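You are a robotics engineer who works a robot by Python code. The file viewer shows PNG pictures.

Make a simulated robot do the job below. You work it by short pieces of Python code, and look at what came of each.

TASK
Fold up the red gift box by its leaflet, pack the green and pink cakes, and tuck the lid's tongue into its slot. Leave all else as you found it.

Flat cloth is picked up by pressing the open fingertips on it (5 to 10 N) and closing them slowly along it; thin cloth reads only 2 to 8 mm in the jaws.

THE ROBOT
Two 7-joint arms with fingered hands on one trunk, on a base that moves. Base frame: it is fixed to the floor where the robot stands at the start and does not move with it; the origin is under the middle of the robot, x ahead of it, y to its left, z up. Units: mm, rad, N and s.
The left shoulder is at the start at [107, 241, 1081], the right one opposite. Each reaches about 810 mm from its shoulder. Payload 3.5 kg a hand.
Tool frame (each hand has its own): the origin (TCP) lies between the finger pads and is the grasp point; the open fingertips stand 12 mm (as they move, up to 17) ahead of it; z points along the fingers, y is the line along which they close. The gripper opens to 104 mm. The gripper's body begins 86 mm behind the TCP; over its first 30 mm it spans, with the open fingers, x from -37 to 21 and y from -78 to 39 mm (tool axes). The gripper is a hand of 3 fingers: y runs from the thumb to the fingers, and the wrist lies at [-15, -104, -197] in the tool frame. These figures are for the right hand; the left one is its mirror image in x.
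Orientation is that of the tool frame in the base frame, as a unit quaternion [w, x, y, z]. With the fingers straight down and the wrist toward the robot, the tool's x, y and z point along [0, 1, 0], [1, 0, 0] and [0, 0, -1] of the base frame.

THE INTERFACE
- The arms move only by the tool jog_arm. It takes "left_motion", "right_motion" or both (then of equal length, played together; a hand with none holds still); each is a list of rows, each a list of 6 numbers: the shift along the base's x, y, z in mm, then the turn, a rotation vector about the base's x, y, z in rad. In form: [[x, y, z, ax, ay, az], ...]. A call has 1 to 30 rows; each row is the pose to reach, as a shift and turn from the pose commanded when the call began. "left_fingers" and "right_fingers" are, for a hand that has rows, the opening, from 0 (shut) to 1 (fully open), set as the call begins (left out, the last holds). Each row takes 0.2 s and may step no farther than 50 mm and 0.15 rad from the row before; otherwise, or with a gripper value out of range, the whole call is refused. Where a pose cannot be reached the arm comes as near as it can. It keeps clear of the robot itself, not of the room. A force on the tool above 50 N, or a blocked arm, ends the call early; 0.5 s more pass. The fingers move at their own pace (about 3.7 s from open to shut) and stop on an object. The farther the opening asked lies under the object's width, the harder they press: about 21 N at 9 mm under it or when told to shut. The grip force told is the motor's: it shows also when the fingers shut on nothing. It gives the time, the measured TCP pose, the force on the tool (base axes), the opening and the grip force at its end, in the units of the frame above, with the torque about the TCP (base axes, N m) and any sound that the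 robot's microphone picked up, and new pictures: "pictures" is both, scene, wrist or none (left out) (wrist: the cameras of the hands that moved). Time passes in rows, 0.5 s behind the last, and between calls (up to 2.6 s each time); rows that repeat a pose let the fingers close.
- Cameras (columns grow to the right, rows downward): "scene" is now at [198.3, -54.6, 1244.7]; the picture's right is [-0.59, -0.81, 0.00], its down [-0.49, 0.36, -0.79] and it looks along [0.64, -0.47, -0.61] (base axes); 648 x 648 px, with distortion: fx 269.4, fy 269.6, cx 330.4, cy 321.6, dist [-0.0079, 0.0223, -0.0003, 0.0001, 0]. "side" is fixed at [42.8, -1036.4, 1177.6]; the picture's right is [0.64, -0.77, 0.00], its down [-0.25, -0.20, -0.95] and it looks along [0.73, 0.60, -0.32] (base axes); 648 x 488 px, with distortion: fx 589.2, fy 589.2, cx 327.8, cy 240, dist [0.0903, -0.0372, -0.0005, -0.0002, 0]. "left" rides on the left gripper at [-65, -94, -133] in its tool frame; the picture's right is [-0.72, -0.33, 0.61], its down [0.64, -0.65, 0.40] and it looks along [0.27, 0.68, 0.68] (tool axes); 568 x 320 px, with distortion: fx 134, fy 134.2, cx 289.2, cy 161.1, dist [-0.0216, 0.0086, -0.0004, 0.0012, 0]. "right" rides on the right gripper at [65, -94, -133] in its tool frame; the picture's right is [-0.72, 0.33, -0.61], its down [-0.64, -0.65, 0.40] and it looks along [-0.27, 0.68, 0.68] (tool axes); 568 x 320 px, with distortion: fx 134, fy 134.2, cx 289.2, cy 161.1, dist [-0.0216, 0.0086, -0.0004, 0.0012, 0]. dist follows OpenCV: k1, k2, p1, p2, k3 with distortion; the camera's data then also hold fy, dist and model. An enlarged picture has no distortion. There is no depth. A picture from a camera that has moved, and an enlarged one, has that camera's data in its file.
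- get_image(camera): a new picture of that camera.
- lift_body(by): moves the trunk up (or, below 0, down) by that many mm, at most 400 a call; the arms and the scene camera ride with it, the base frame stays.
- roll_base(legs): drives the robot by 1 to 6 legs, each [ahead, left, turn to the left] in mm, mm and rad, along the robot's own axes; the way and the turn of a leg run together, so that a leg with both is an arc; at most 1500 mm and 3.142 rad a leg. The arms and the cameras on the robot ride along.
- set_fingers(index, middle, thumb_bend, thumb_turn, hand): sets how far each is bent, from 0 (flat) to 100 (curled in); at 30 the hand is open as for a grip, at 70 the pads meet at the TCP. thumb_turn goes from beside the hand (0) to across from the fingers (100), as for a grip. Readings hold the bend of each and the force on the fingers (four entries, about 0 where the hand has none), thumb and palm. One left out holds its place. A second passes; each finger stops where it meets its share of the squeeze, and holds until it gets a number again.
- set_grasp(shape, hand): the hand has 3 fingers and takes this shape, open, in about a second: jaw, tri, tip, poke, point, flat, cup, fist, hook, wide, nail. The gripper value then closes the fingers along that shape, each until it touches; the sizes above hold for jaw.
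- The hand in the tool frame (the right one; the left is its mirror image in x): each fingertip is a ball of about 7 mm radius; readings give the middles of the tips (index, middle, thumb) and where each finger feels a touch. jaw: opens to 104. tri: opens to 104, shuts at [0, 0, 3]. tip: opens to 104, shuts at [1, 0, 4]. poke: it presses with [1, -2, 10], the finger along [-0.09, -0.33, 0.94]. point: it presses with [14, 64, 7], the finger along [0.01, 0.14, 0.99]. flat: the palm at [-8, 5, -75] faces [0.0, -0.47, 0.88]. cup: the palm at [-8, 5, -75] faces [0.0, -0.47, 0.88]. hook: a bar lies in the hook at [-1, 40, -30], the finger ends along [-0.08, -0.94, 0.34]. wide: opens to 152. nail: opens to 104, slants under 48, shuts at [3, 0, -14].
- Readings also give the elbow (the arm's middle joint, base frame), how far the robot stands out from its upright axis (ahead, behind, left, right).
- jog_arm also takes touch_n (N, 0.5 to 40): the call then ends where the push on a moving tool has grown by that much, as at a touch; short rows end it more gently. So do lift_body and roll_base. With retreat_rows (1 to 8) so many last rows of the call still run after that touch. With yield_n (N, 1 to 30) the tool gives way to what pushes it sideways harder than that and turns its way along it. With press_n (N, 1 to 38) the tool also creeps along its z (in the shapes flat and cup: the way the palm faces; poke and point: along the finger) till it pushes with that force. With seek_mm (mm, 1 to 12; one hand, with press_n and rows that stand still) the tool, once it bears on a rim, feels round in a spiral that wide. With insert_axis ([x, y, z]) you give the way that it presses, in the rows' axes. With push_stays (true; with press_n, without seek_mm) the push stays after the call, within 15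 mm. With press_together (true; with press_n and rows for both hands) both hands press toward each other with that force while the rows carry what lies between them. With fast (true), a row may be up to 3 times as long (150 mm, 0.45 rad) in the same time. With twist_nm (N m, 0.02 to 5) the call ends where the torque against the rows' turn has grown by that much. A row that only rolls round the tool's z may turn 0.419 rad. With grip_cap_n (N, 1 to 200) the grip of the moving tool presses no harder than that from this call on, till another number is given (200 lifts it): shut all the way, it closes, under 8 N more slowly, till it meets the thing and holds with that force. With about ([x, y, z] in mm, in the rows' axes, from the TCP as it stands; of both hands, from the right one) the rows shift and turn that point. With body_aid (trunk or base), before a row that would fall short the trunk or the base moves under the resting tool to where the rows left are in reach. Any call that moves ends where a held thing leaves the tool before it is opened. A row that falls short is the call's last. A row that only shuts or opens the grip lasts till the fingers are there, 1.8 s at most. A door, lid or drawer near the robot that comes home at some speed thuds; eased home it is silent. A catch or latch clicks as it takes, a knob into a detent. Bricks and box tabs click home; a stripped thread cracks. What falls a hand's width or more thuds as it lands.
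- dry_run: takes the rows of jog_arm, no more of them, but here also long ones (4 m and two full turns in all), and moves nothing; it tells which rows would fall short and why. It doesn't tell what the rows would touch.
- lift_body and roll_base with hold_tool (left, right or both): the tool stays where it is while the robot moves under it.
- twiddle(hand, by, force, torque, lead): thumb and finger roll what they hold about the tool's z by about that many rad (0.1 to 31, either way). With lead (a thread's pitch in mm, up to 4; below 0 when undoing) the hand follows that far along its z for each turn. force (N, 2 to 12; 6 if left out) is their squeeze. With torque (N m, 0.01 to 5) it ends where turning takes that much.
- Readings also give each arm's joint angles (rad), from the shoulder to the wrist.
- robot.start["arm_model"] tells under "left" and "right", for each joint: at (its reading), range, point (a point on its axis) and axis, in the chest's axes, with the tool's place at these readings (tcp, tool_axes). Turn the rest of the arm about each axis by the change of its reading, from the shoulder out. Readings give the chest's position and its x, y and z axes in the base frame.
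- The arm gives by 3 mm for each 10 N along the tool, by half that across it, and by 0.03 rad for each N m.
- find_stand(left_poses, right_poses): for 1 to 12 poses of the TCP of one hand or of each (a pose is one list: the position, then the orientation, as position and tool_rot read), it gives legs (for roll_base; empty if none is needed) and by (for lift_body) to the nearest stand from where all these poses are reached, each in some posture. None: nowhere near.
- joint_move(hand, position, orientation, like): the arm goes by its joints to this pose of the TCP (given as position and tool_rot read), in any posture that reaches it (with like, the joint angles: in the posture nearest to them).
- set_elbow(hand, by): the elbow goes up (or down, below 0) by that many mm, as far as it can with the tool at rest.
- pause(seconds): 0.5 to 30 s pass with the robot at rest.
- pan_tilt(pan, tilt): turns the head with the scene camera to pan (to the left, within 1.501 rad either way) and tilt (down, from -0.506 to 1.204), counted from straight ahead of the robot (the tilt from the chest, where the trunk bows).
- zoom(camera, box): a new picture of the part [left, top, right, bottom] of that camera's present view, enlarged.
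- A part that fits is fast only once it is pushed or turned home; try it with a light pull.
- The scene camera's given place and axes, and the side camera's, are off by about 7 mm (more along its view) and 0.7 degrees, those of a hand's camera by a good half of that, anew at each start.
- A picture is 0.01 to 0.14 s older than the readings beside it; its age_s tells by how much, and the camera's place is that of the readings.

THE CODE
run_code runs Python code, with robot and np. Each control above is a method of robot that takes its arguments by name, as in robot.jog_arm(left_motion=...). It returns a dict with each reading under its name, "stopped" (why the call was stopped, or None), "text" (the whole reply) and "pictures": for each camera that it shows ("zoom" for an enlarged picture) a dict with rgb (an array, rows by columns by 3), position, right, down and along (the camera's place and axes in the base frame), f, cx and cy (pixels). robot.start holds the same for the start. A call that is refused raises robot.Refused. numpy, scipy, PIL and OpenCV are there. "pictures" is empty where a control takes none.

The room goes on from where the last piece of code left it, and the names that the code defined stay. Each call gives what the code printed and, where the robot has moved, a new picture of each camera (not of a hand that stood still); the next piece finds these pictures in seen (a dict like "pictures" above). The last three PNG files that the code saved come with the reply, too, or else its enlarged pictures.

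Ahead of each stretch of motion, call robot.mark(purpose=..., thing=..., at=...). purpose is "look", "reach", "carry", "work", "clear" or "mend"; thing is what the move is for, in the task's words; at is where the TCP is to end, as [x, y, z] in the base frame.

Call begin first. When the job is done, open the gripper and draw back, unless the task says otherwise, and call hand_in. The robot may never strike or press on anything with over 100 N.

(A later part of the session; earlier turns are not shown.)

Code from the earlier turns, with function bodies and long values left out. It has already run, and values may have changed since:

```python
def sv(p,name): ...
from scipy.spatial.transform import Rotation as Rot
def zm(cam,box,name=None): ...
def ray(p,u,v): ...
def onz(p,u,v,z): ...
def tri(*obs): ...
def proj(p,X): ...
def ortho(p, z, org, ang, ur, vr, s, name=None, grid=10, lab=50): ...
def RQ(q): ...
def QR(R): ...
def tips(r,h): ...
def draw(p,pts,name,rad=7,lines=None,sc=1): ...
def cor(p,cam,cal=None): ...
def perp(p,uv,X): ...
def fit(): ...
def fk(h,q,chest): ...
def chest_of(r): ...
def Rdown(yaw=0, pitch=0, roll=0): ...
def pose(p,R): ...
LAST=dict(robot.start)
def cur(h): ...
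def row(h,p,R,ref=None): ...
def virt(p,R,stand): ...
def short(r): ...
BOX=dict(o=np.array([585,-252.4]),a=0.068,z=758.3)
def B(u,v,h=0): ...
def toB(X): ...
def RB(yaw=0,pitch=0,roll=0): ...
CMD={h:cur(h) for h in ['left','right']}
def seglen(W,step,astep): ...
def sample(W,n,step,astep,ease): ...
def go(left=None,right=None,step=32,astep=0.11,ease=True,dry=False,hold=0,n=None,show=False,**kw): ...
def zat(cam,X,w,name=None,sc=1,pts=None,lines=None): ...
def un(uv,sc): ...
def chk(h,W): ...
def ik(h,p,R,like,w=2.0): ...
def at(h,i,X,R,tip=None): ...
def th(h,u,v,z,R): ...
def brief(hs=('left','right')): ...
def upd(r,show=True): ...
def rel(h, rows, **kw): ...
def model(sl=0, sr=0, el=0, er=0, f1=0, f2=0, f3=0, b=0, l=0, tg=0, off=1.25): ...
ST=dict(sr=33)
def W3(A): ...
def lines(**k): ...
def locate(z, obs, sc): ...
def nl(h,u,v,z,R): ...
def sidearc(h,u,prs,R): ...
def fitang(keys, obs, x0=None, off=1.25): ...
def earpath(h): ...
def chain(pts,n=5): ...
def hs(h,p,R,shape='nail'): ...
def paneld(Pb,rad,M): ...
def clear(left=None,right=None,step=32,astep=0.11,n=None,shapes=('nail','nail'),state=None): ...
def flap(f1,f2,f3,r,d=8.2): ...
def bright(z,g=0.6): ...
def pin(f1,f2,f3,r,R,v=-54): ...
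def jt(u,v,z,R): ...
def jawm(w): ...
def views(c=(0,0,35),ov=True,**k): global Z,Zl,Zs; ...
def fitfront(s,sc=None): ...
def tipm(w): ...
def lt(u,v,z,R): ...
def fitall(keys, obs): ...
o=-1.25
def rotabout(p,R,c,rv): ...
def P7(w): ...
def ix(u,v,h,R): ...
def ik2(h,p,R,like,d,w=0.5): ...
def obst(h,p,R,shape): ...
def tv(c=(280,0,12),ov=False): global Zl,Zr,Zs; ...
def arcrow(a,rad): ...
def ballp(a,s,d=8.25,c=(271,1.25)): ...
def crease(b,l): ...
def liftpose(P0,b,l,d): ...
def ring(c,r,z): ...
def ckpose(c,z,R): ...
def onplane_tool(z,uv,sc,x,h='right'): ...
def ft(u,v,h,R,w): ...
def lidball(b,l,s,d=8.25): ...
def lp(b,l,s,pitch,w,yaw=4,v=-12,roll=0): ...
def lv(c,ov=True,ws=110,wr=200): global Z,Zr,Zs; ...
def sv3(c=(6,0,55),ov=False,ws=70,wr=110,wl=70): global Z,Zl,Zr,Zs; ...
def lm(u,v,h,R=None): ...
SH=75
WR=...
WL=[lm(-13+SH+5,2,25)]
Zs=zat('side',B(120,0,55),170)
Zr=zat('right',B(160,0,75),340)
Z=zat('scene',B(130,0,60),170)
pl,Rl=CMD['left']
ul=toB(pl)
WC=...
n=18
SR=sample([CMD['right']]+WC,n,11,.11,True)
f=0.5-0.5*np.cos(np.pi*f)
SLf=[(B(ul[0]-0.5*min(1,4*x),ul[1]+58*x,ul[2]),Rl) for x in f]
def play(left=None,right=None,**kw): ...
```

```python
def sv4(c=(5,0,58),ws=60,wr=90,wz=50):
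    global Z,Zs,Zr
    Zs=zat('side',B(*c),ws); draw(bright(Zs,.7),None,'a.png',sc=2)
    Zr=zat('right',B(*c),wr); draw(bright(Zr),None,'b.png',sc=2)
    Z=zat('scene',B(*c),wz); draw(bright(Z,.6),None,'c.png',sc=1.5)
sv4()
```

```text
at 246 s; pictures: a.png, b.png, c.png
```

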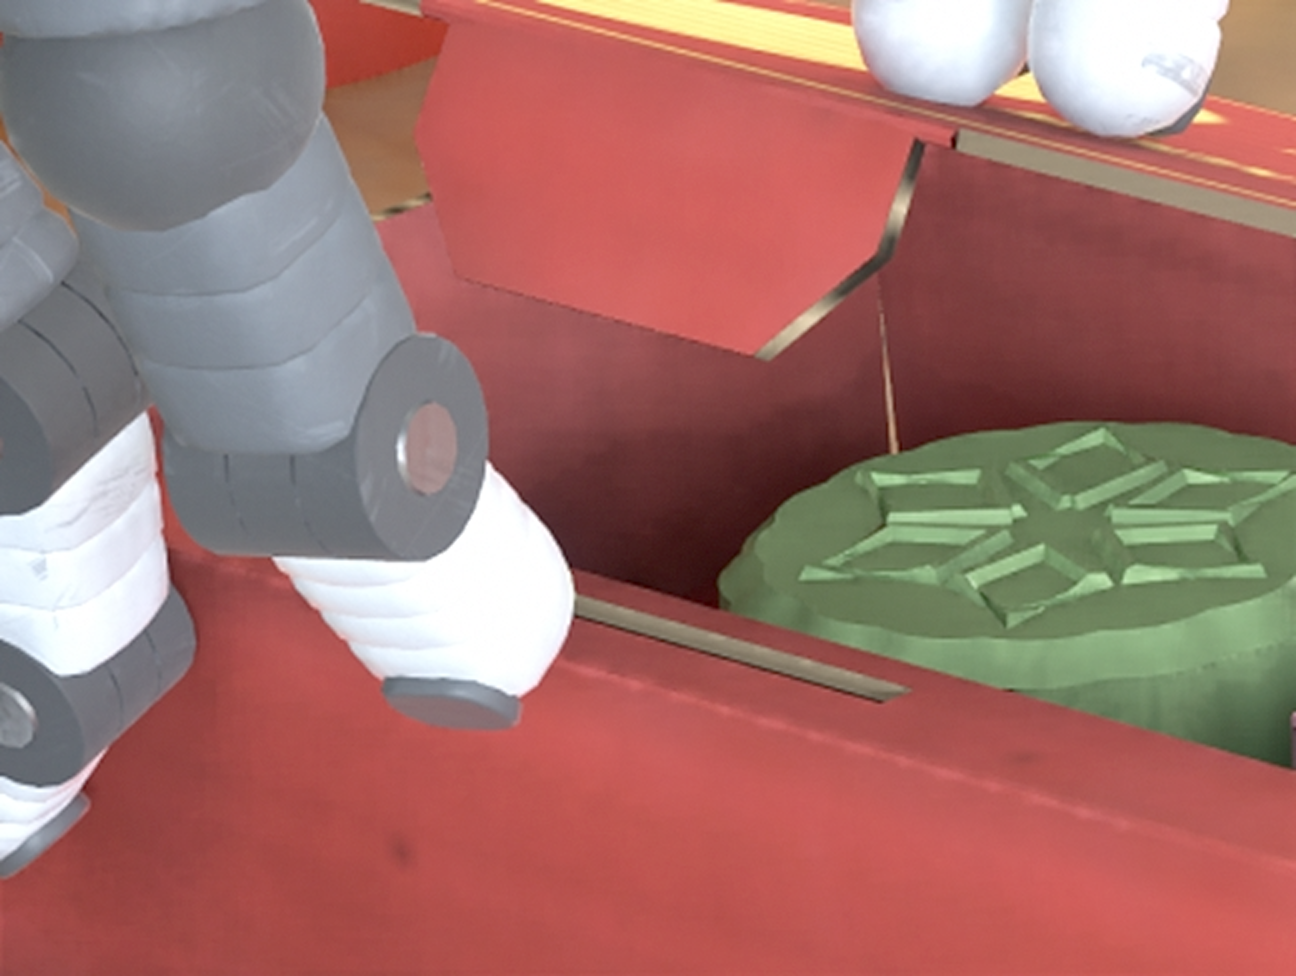

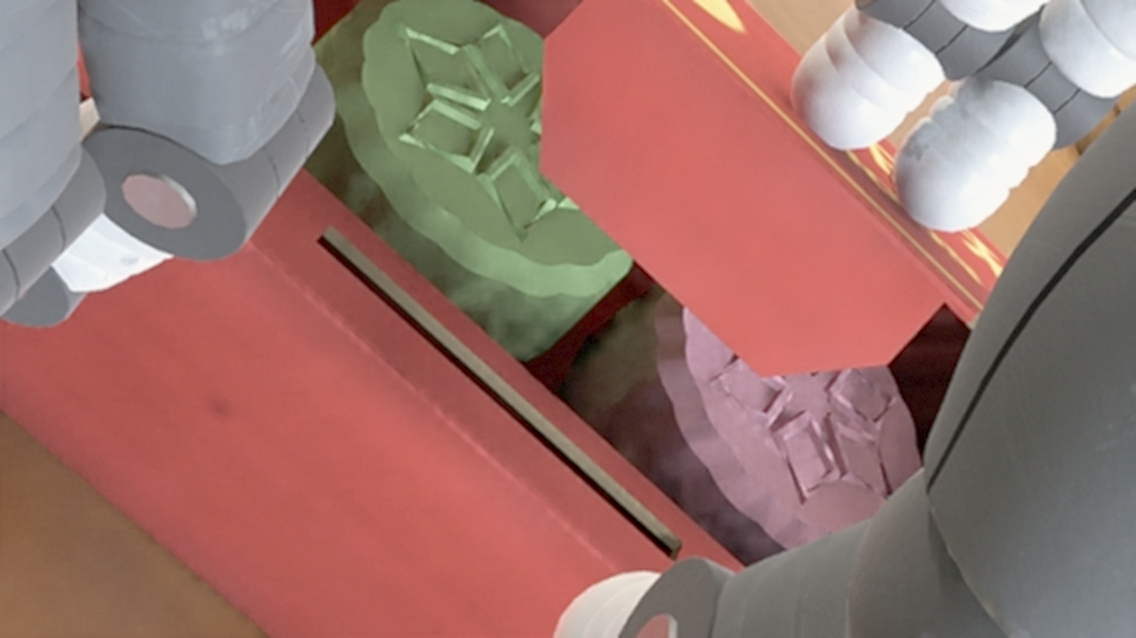

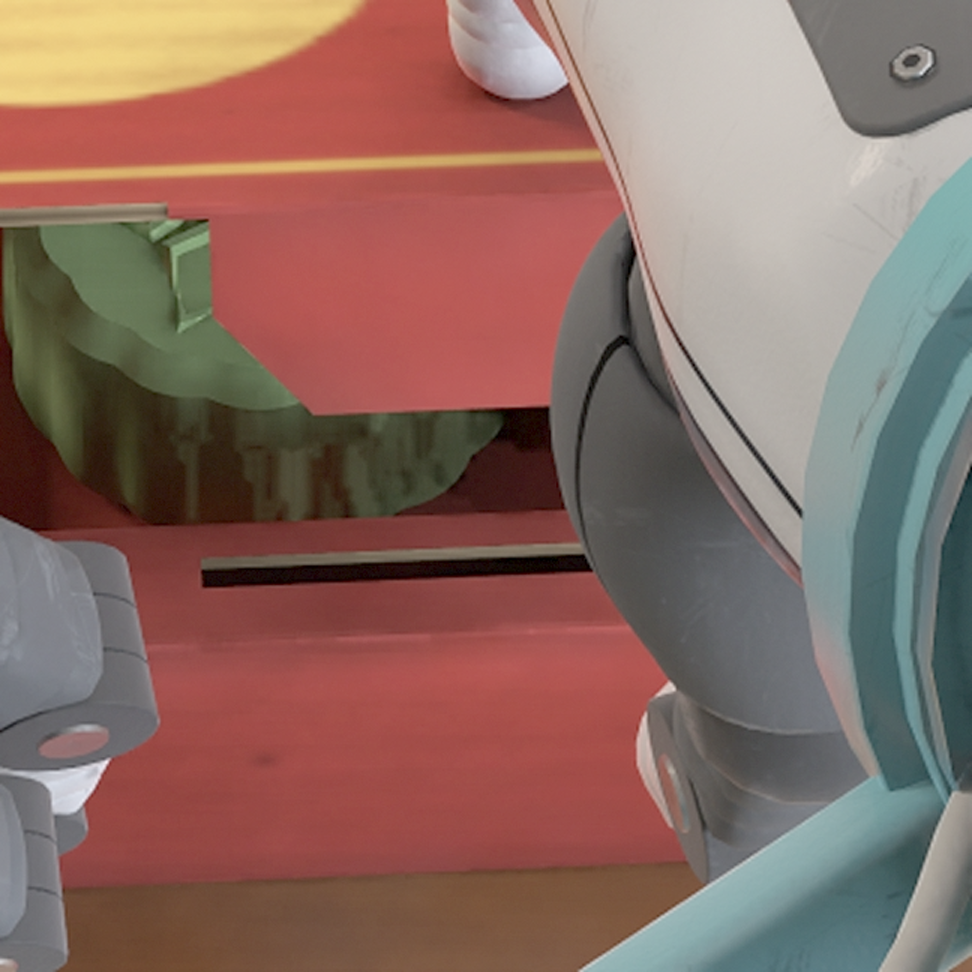

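```python
def T3(nm,s=None,r=None,z=None):
    ob=[(p,*un(uv,sc)) for p,uv,sc in ((Zs,s,2),(Zr,r,2),(Z,z,1.5)) if uv is not None]; X,e=tri(*ob); print(nm,toB(X).round(2),e); return toB(X)
tl=T3('tipL',(457,274),(540,172),(313,415)); tr=T3('tipR',(753,355),(760,377))
ml=T3('midL',(415,138),(544,40),(212,316)); mr=T3('midR',(877,250),(888,365))
a=T3('slotLF',None,(316,241),(201,588)); b=T3('slotLR',None,(329,226),(201,560)); c=T3('slotRF',(880,703),(672,561)); d=T3('slotRR',(912,691),(682,543))
def onv(z,uv,sc,v):
    o_,d_=ray(z,*un(uv,sc)); o_=toB(o_); d_=toB(B(0,0,0)+d_); return (o_+d_*(v-o_[1])/d_[1]).round(2)
v0=(a[1]+c[1])/2; print('v0',v0)
print('side only: tipR',onv(Zs,(753,355),2,tr[1]),'tipR inner',onv(Zs,(769,361),2,tr[1]),'RF',onv(Zs,(880,703),2,c[1]),'RR',onv(Zs,(912,691),2,c[1]))
```

```text
tipL [ 1.8 15.6 73.1] [0.5, 1.6, 1.2]
tipR [  0.1 -17.3  73.4] [0.6, 0.6]
midL [ 7.4 24.8 81.2] [0.4, 1.2, 1.0]
midR [  4.8 -26.7  82.4] [0.6, 0.6]
slotLF [ 8.2 26.5 39.3] [0.9, 0.9]
slotLR [11.7 26.5 39.1] [0.7, 0.7]
slotRF [ -0.1 -28.1  47. ] [0.7, 0.7]
slotRR [  3.2 -28.3  47. ] [0.6, 0.6]
v0 -0.7921366372863687
side only: tipR [  0.5 -17.3  73.9] tipR inner [  2.1 -17.3  72.9] RF [  0.5 -28.1  47.5] RR [  3.9 -28.1  47.2]
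at 246 s; pictures: none, as the robot has not moved
```

```python
robot.mark(purpose='work',thing="tuck the lid's tongue into its slot",at=B(-3,-14,47).tolist())
r=rel('right',[[-0.2,0,-3],[-0.4,0,-7],[-0.7,0,-11],[-0.9,0,-14],[-1.0,0,-15.5]])
sv4(c=(4,0,53))
```

```text
t 247.2 stopped None []
left tcp [-23.7  78.5  22.4] cmd [-22.6  80.5  21.8] F [-0.3, 0.4, 0.9] mF None w 27.1 ff [0.1, 0.0, 0.0, 0.0, 0.0, 0.1] tips [[-27.4, 57.1, 22.0], [-10.6, 59.5, 25.5], [-24.3, 98.1, 15.4]] press None
right tcp [  2.  -14.7  64.1] cmd [  2.  -14.   63.7] F [-1.2, 0.4, 0.3] mF None w 56.8 ff [0.3, 0.4, 0.0, 0.0, 0.0, 0.1] tips [[35.3, -4.4, 71.3], [38.8, -21.7, 72.9], [-31.8, -18.7, 49.3]] press None
   touch [[5.7, 32.7, 9.7], [-6.7, 35.3, 11.2], None] [[35.2, -5.0, 66.1], [39.6, -16.9, 65.6], None]
at 247 s; pictures: scene, right, side, a.png, b.png, c.png
```

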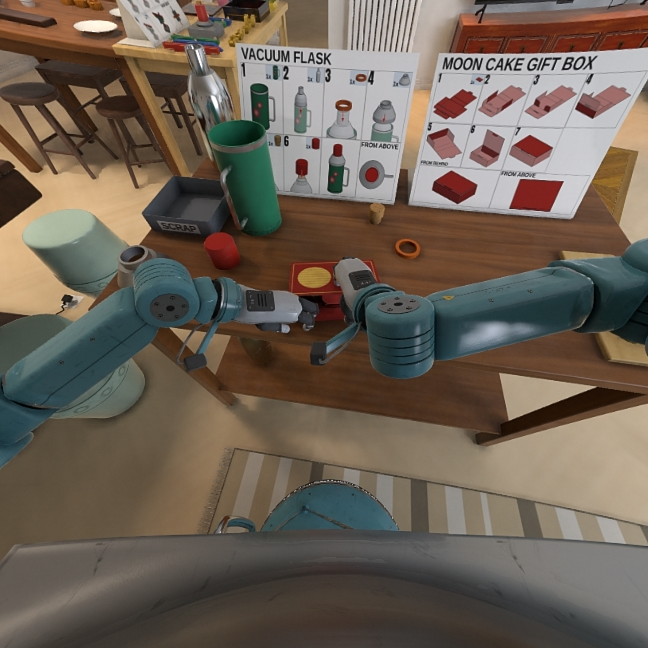

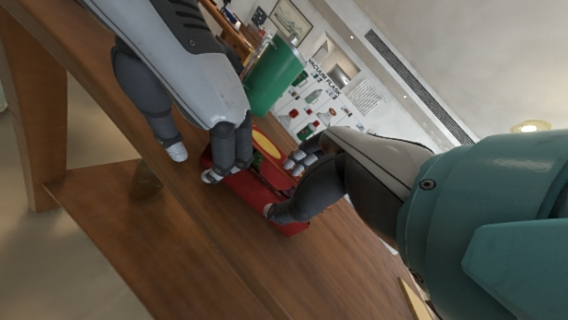

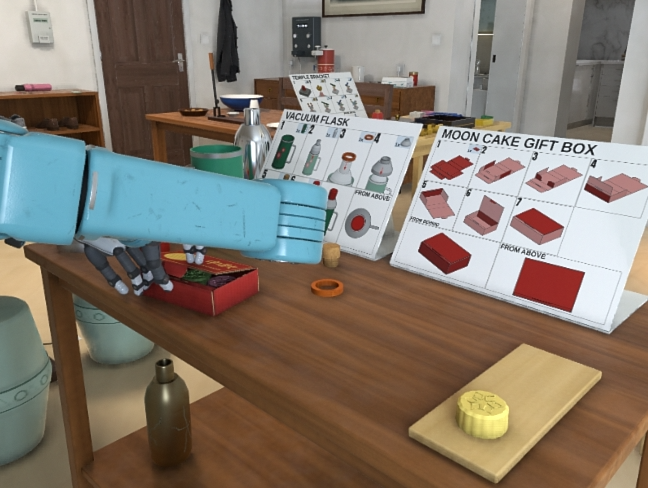

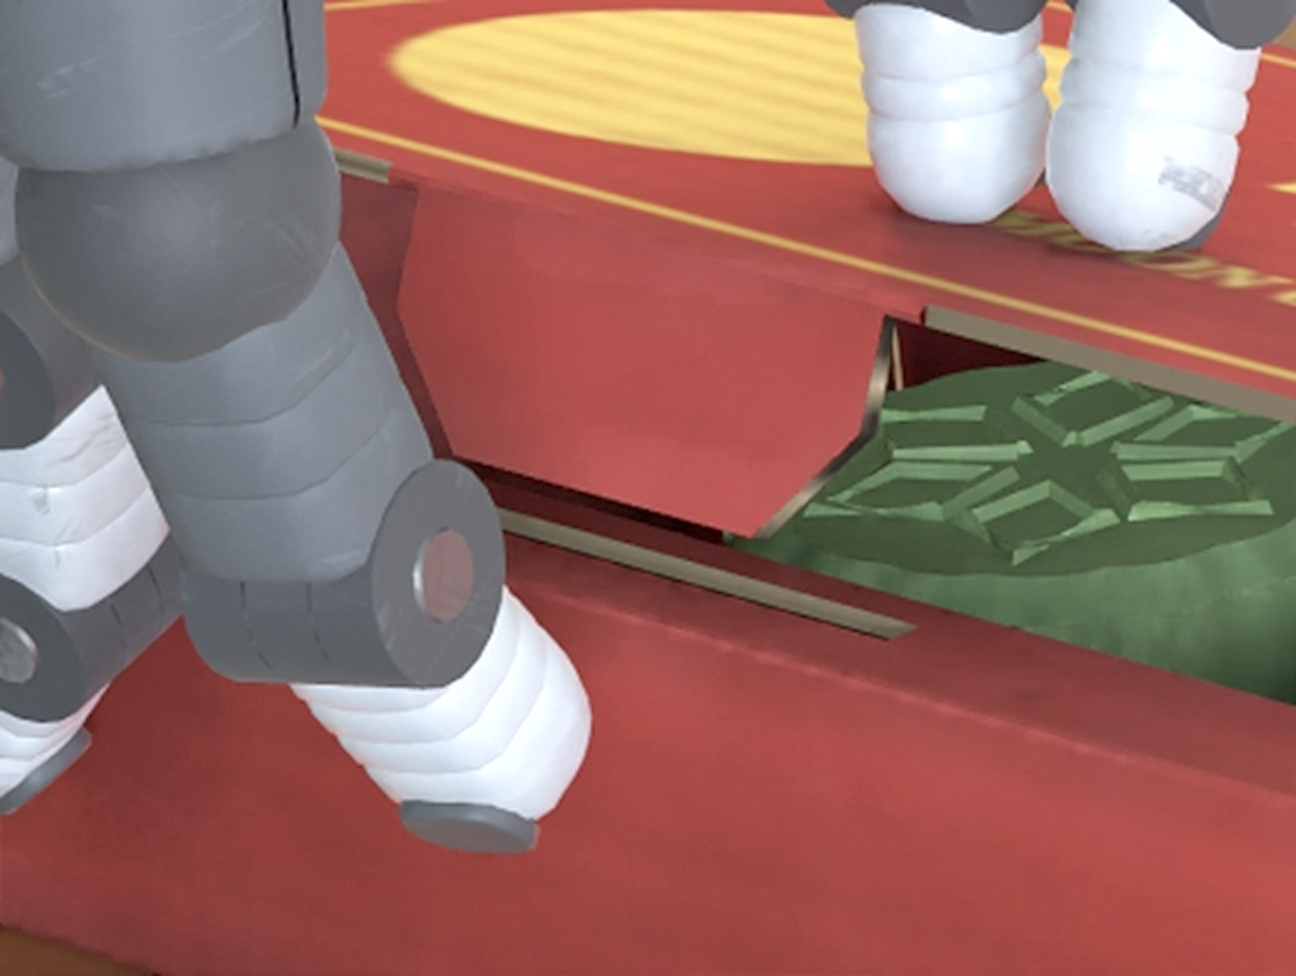

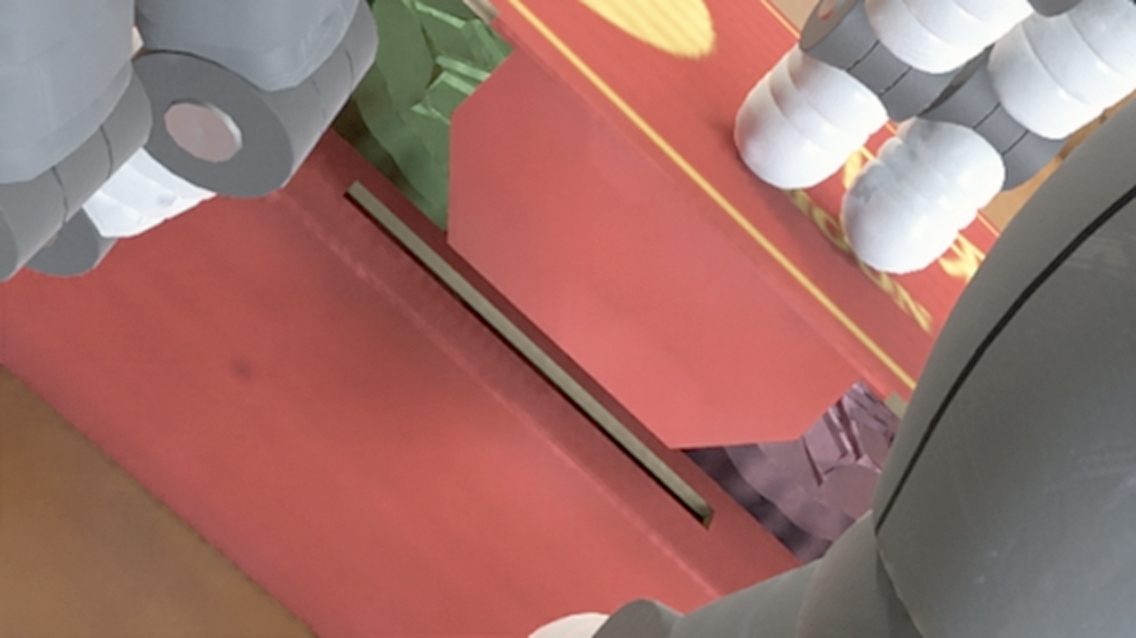

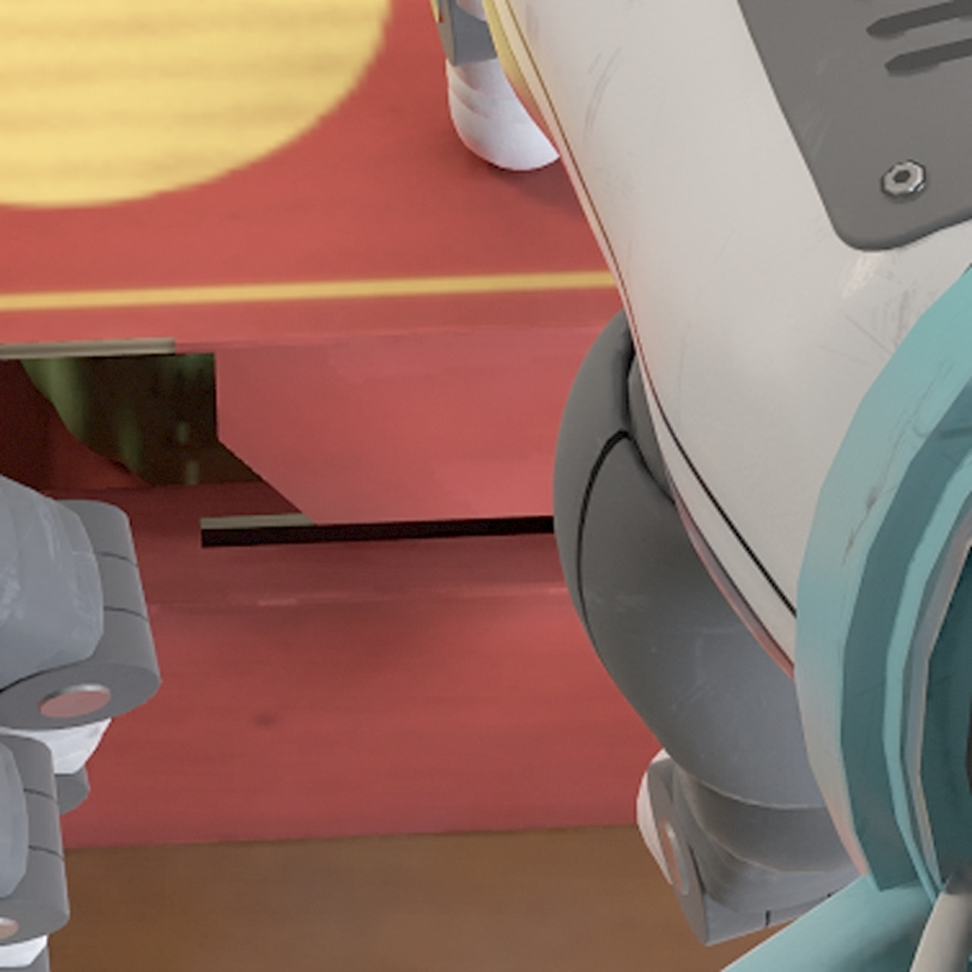

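```python
def rel_tip(sR,sRF,sRR,zL=None,zLF=None,zLR=None,rL=None,rR=None,rLF=None,rRF=None):
    # tip's outer edge relative to the slot's front edge, (u,h)
    t=onv(Zs,sR,2,-17.3); f=onv(Zs,sRF,2,-28.1); rr=onv(Zs,sRR,2,-28.1); print('side, known v:',(t-f)[[0,2]].round(2),'slot width',(rr-f)[[0,2]].round(2),'F',f)
    F=f[[0,2]]; A=[];bb=[]
    for z,sc,pt,pf in ((Zs,2,sR,sRF),(Z,1.5,zL,zLF),(Zr,2,rL,rLF),(Zr,2,rR,rRF)):
        if pt is None: continue
        def ang(uv):
            o_,d_=ray(z,*un(uv,sc)); d_=toB(B(0,0,0)+d_); return np.arctan2(d_[2],d_[0]),toB(o_)[[0,2]]
        a1,o_=ang(pt); a0,_=ang(pf); A.append([-np.sin(a0),np.cos(a0)]); bb.append((a1-a0)*np.linalg.norm(F-o_))
    x=np.linalg.lstsq(np.array(A),np.array(bb),rcond=None)[0]; print('from elevations:',x.round(2),(np.array(A)@x-bb).round(2))
np.set_printoptions(precision=2)
rel_tip((753,539),(887,640),(918,628),(316,525),(201,548),(201,519),(447,243),(671,449),(343,195),(707,530))
Zs2=zat('side',B(90,-80,35),80); draw(bright(Zs2,.7),None,'a.png',sc=1.5)
```

```text
side, known v: [-2.6   6.93] slot width [ 3.32 -0.16] F [  0.71 -28.1   47.4 ]
from elevations: [-3.24  7.26] [-0.07 -0.03  0.17 -0.07]
at 247 s; pictures: a.png
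```

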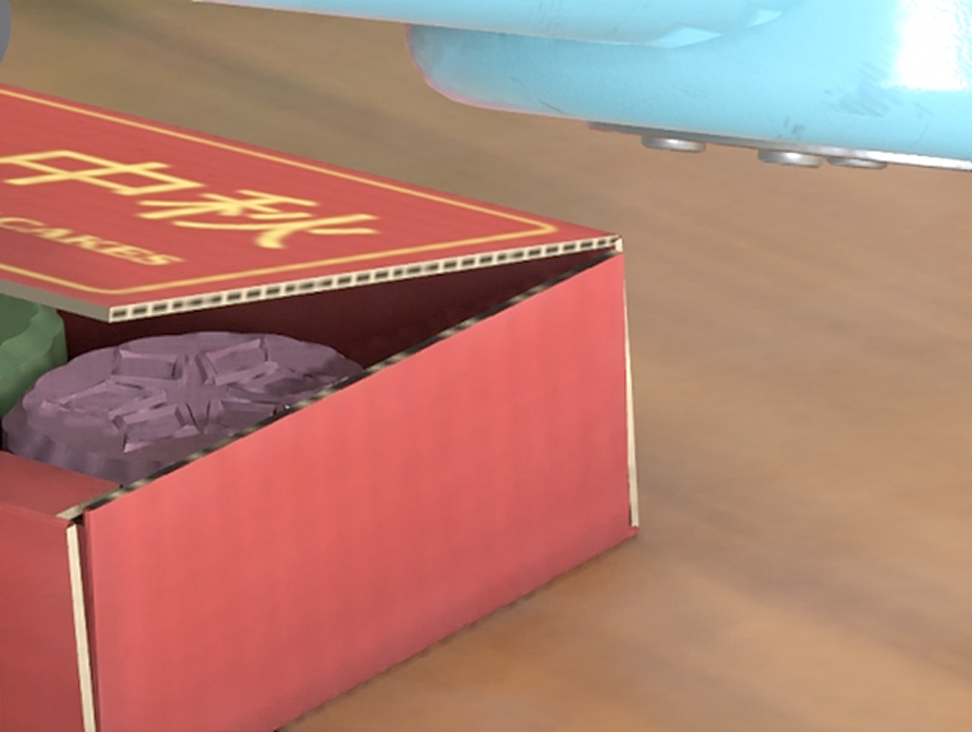

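```python
print('thumb by side cam',onv(Zs,(503,727),2,-18.7),'index',onv(Zs,(955,143),2,-4.4),toB(tips(LAST,'right')))
Rg=RB(7,10)
Pgd=at('right',2,B(-5.5,-12,61.8),Rg,(0,-20.8,2.8)); print(toB(Pgd[0]),toB(Pgd[0]+Pgd[1].apply([6,20.7,4])))
r=go(right=[Pgd],n=6,right_fingers=0.26)
sv4(c=(4,0,53))
```

```text
thumb by side cam [-29.83 -18.7   48.98] index [35.17 -4.4  72.67] [[ 35.34  -4.43  71.3 ]
 [ 38.75 -21.65  72.93]
 [-31.84 -18.69  49.32]]
[14.35 -9.56 68.17] [34.54 -1.04 67.82]
t 248.9 stopped: None ["right joints allow a turn about the tool's z of: [1.571, -4.189]"]
left tcp [-23.82  78.53  22.4 ] cmd [-22.56  80.49  21.79] F [0.3, -0.9, 0.7] mF None w 27.1 ff [0.1, 0.1, 0.0, 0.1, 0.0, 0.0] tips [[-27.5, 57.1, 22.0], [-10.7, 59.6, 25.5], [-24.4, 98.1, 15.4]] press None
right tcp [13.91 -9.88 68.4 ] cmd [14.35 -9.56 68.17] F [0.0, 1.0, 0.8] mF None w 34.6 ff [0.0, 0.8, 0.1, 0.0, 0.0, 0.0] tips [[38.2, -0.7, 69.8], [38.6, -18.1, 69.0], [-6.1, -12.3, 61.4]] press None
   touch [None, [-6.6, 21.5, 11.0], None] [None, [37.6, -13.7, 61.3], None]
at 249 s; pictures: scene, right, side, a.png, b.png, c.png
```

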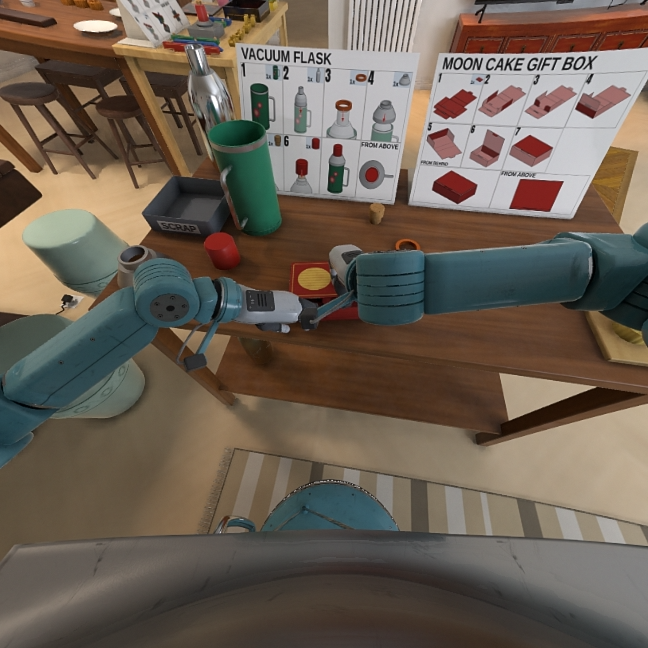

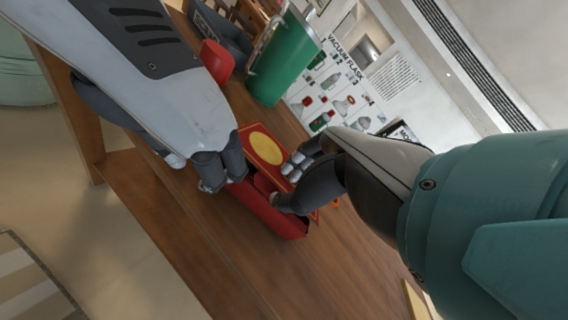

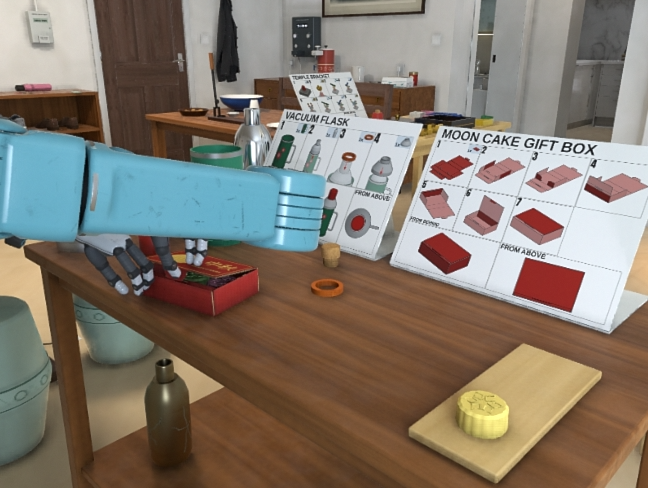

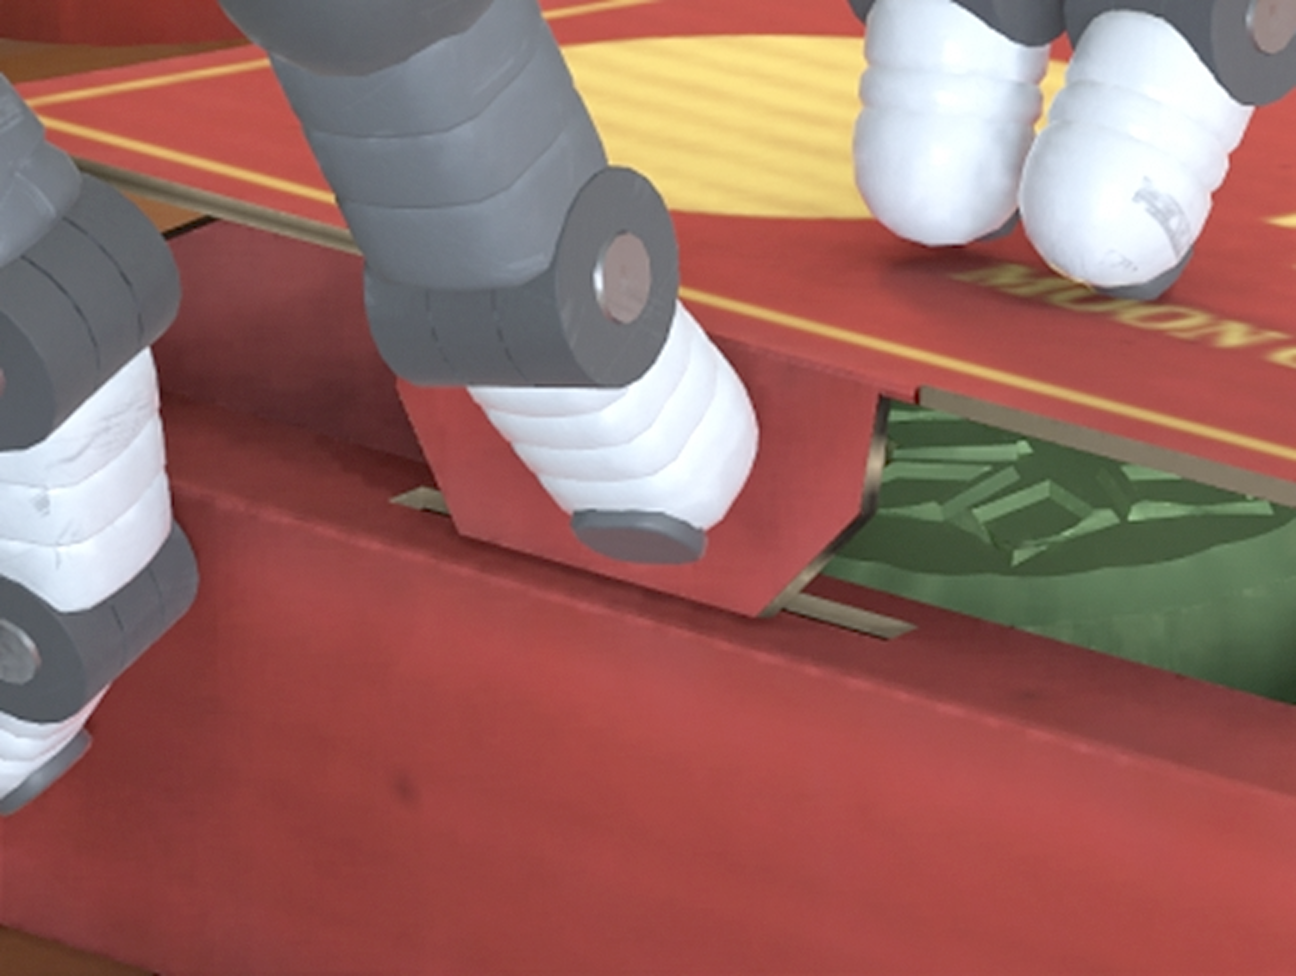

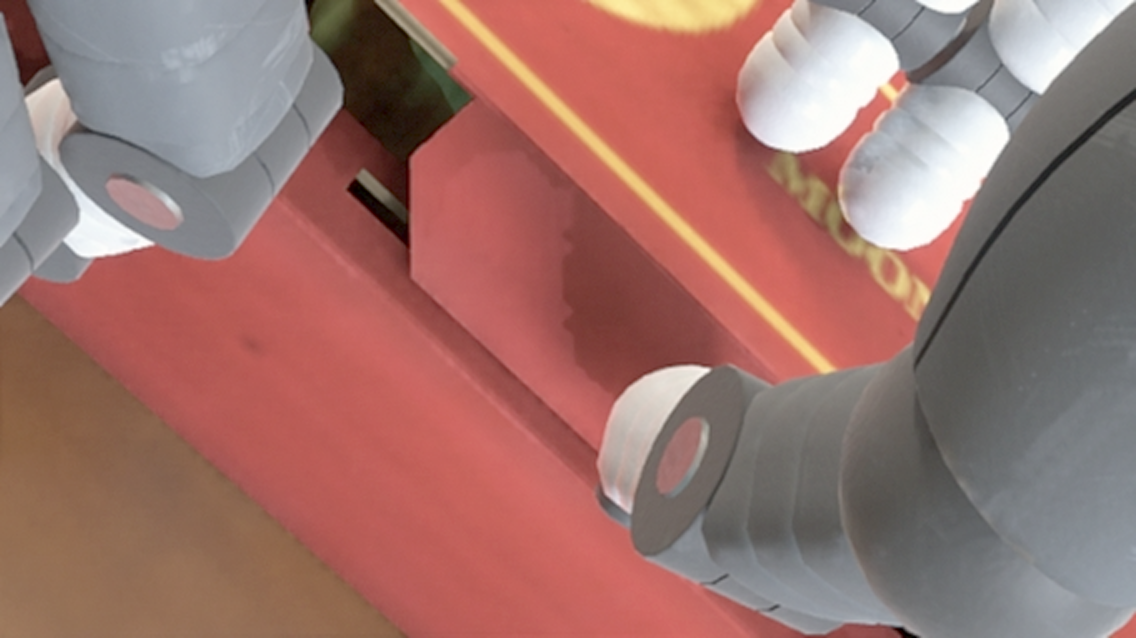

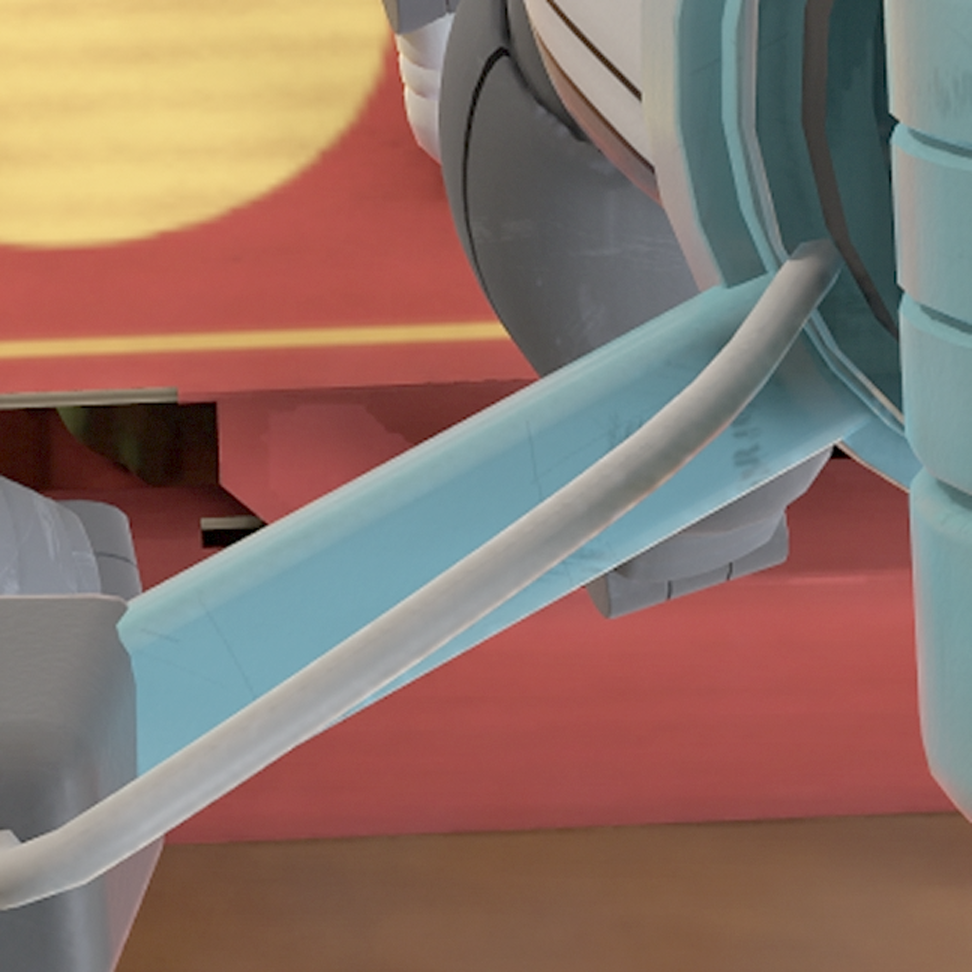

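```python
rel_tip((757,617),(887,640),(918,628),rL=(410,277),rLF=(345,189))
print(onv(Zs,(757,617),2,-17.3),onv(Zs,(775,616),2,-17.3),'mid',onv(Zs,(860,511),2,-26.1),'crease',onv(Zs,(879,397),2,-26.1))
print(LAST['right_fingertips'],LAST['right_bend'],LAST['right_grasp_force'])
```

```text
side, known v: [-2.83  0.55] slot width [ 3.32 -0.16] F [  0.71 -28.1   47.4 ]
from elevations: [-3.26  0.79] [-0. -0.]
[ -2.12 -17.3   47.95] [ -0.26 -17.3   47.39] mid [  0.89 -26.1   57.56] crease [  3.77 -26.1   65.97]
[[6.2, 25.1, 3.0], [-11.1, 23.3, 3.5], [0.0, -21.1, 3.4]] [56.0, 58.0, 58.0, 100.0] 3.4
at 249 s; pictures: none, as the robot has not moved
```

```python
r=rel('right',[[1,0,0],[2,0,0]])
sv4(c=(4,0,53))
```

```text
t 250.2 stopped None []
left tcp [-23.91  78.64  22.4 ] cmd [-22.56  80.49  21.79] F [-0.2, 0.4, -0.1] mF None w 27.1 ff [0.0, 0.0, 0.0, 0.0, 0.0, 0.0] tips [[-27.6, 57.2, 22.0], [-10.8, 59.7, 25.5], [-24.5, 98.2, 15.4]] press None
right tcp [15.35 -9.68 69.4 ] cmd [16.35 -9.56 68.17] F [0.4, -0.5, 2.7] mF None w 28.0 ff [0.0, 2.8, 0.0, 0.0, 1.4, 0.0] tips [[36.9, -1.6, 70.1], [37.7, -18.3, 69.4], [-1.3, -11.1, 63.6]] press None
   touch [None, [-6.8, 19.5, 11.9], [-0.5, -12.2, 6.1]] [None, [37.3, -13.9, 61.2], [4.6, -11.5, 61.2]]
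at 250 s; pictures: scene, right, side, a.png, b.png, c.png
```

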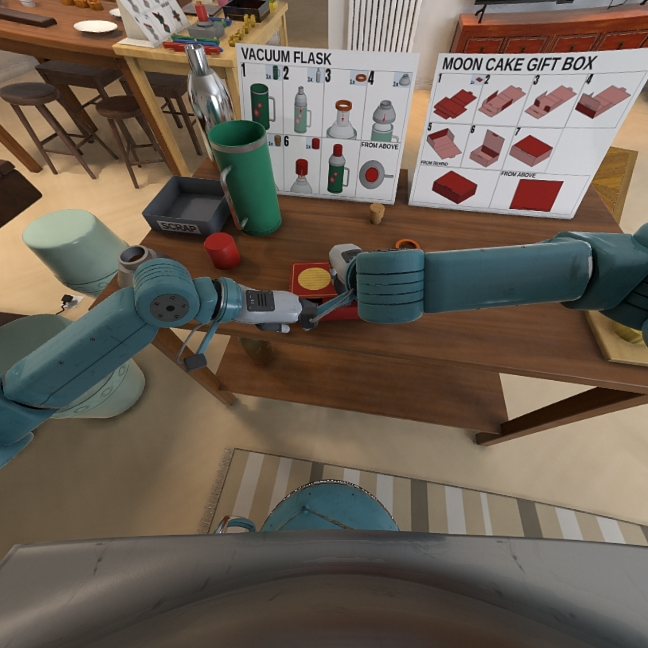

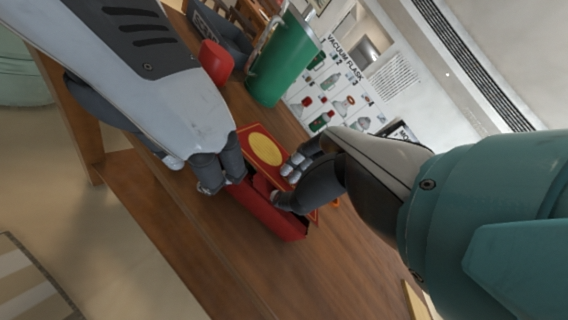

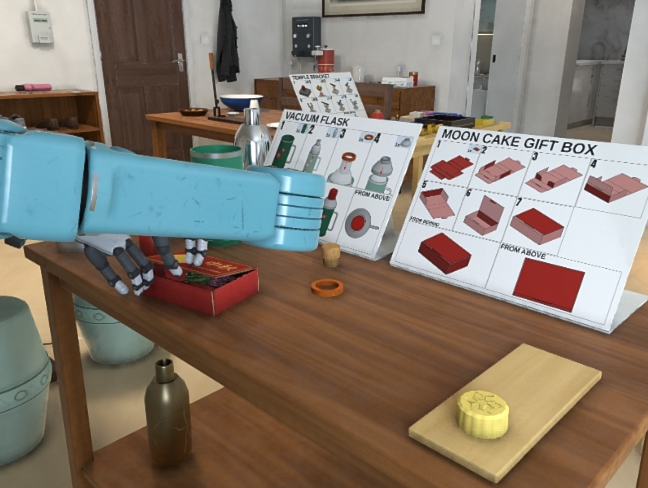

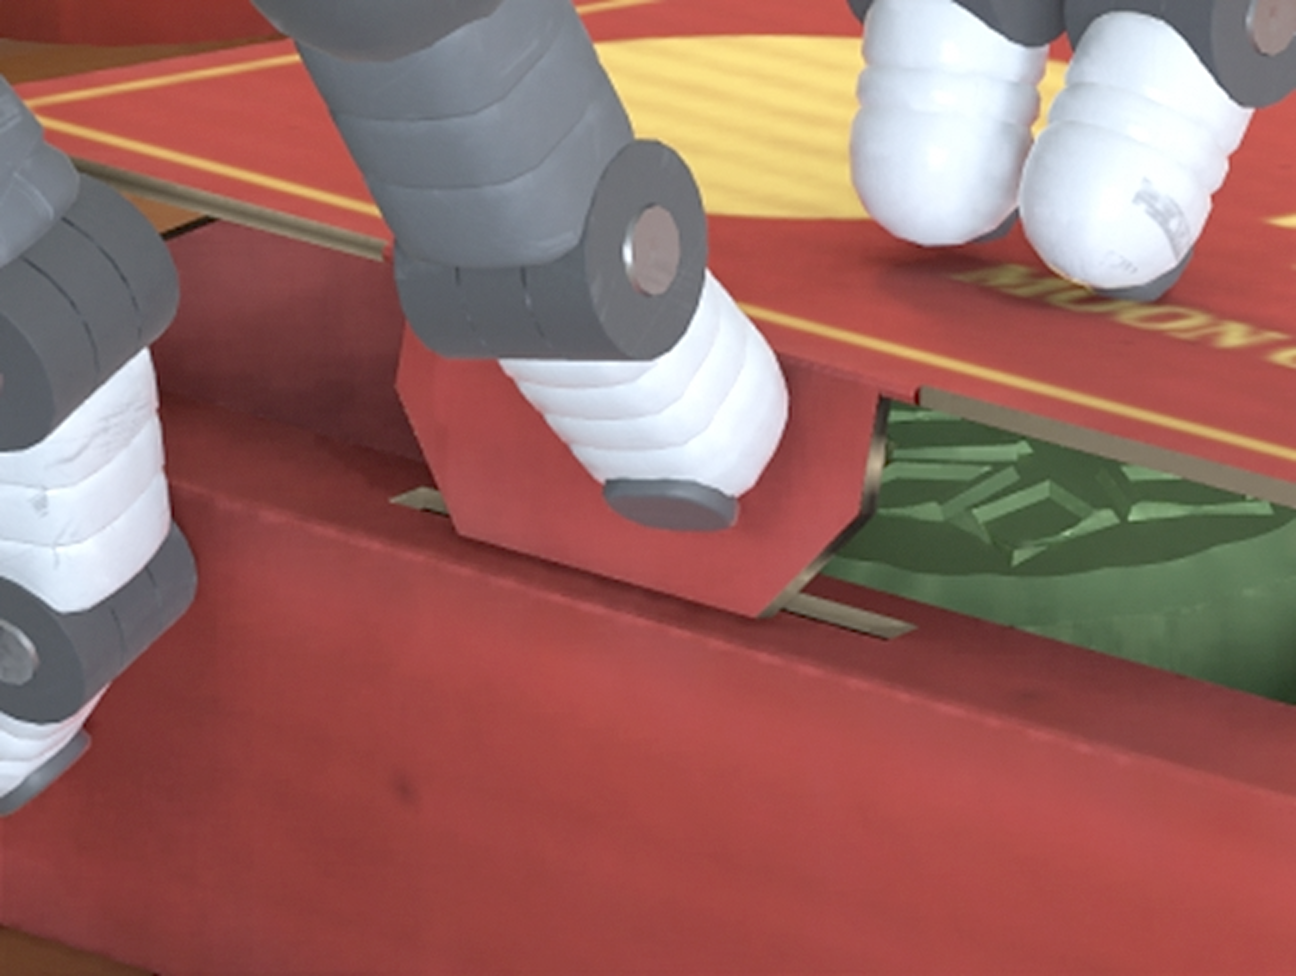

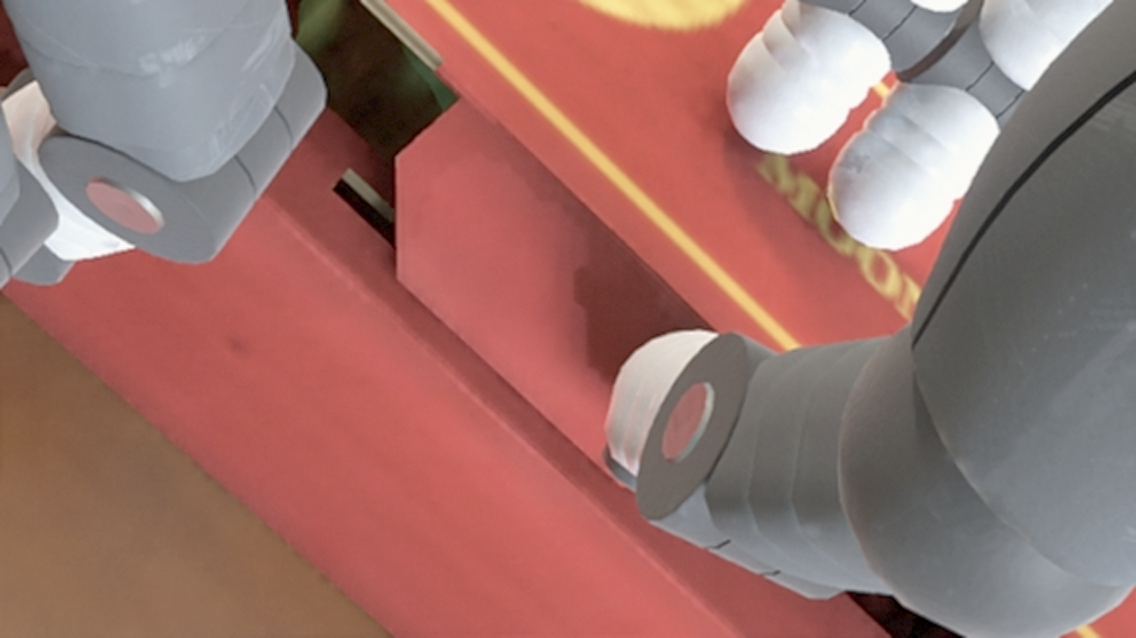

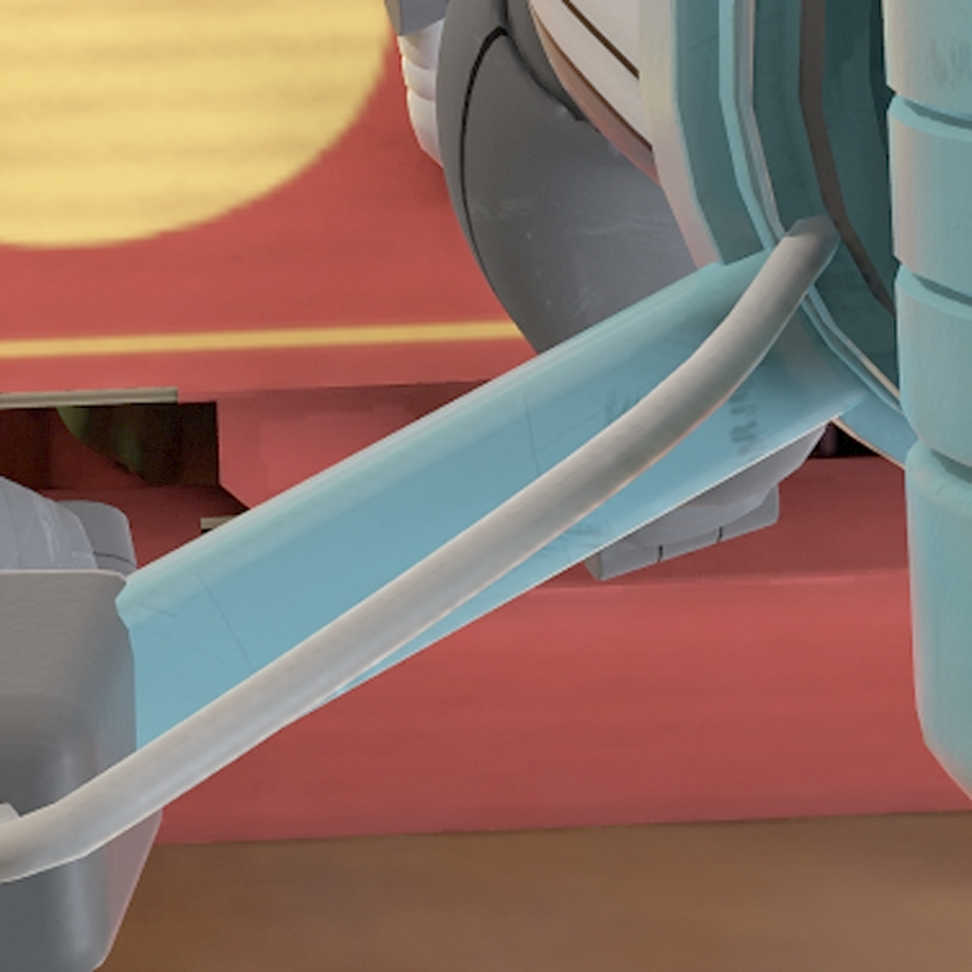

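```python
axv=Rot.from_euler('z',BOX['a']).apply([0,-1,0])
w=rotabout(*CMD['right'],B(5,-11,61),axv*np.radians(3.8))
r=go(right=[w],n=3)
sv4(c=(4,0,53)); print(LAST['right_fingertips'])
```

```text
t 251.3 stopped: None ["right joints allow a turn about the tool's z of: [1.571, -1.222]"]
left tcp [-23.71  78.61  22.4 ] cmd [-22.56  80.49  21.79] F [-1.2, 0.0, -0.7] mF None w 27.1 ff [0.0, 0.0, 0.0, 0.0, 0.1, 0.0] tips [[-27.4, 57.2, 22.0], [-10.6, 59.6, 25.5], [-24.3, 98.2, 15.4]] press None
right tcp [ 13.88 -10.08  68.6 ] cmd [15.85 -9.56 68.91] F [0.2, 0.1, -0.1] mF None w 25.9 ff [0.0, 0.5, 0.1, 0.0, 0.1, 0.0] tips [[35.6, -1.0, 70.3], [35.6, -18.9, 69.6], [-4.9, -12.1, 61.6]] press None
   touch [None, [-6.8, 17.6, 13.1], None] [None, [34.8, -14.5, 60.1], None]
[[6.4, 22.4, 3.6], [-11.4, 20.1, 3.9], [0.3, -20.0, 2.4]]
at 251 s; pictures: scene, right, side, a.png, b.png, c.png
```

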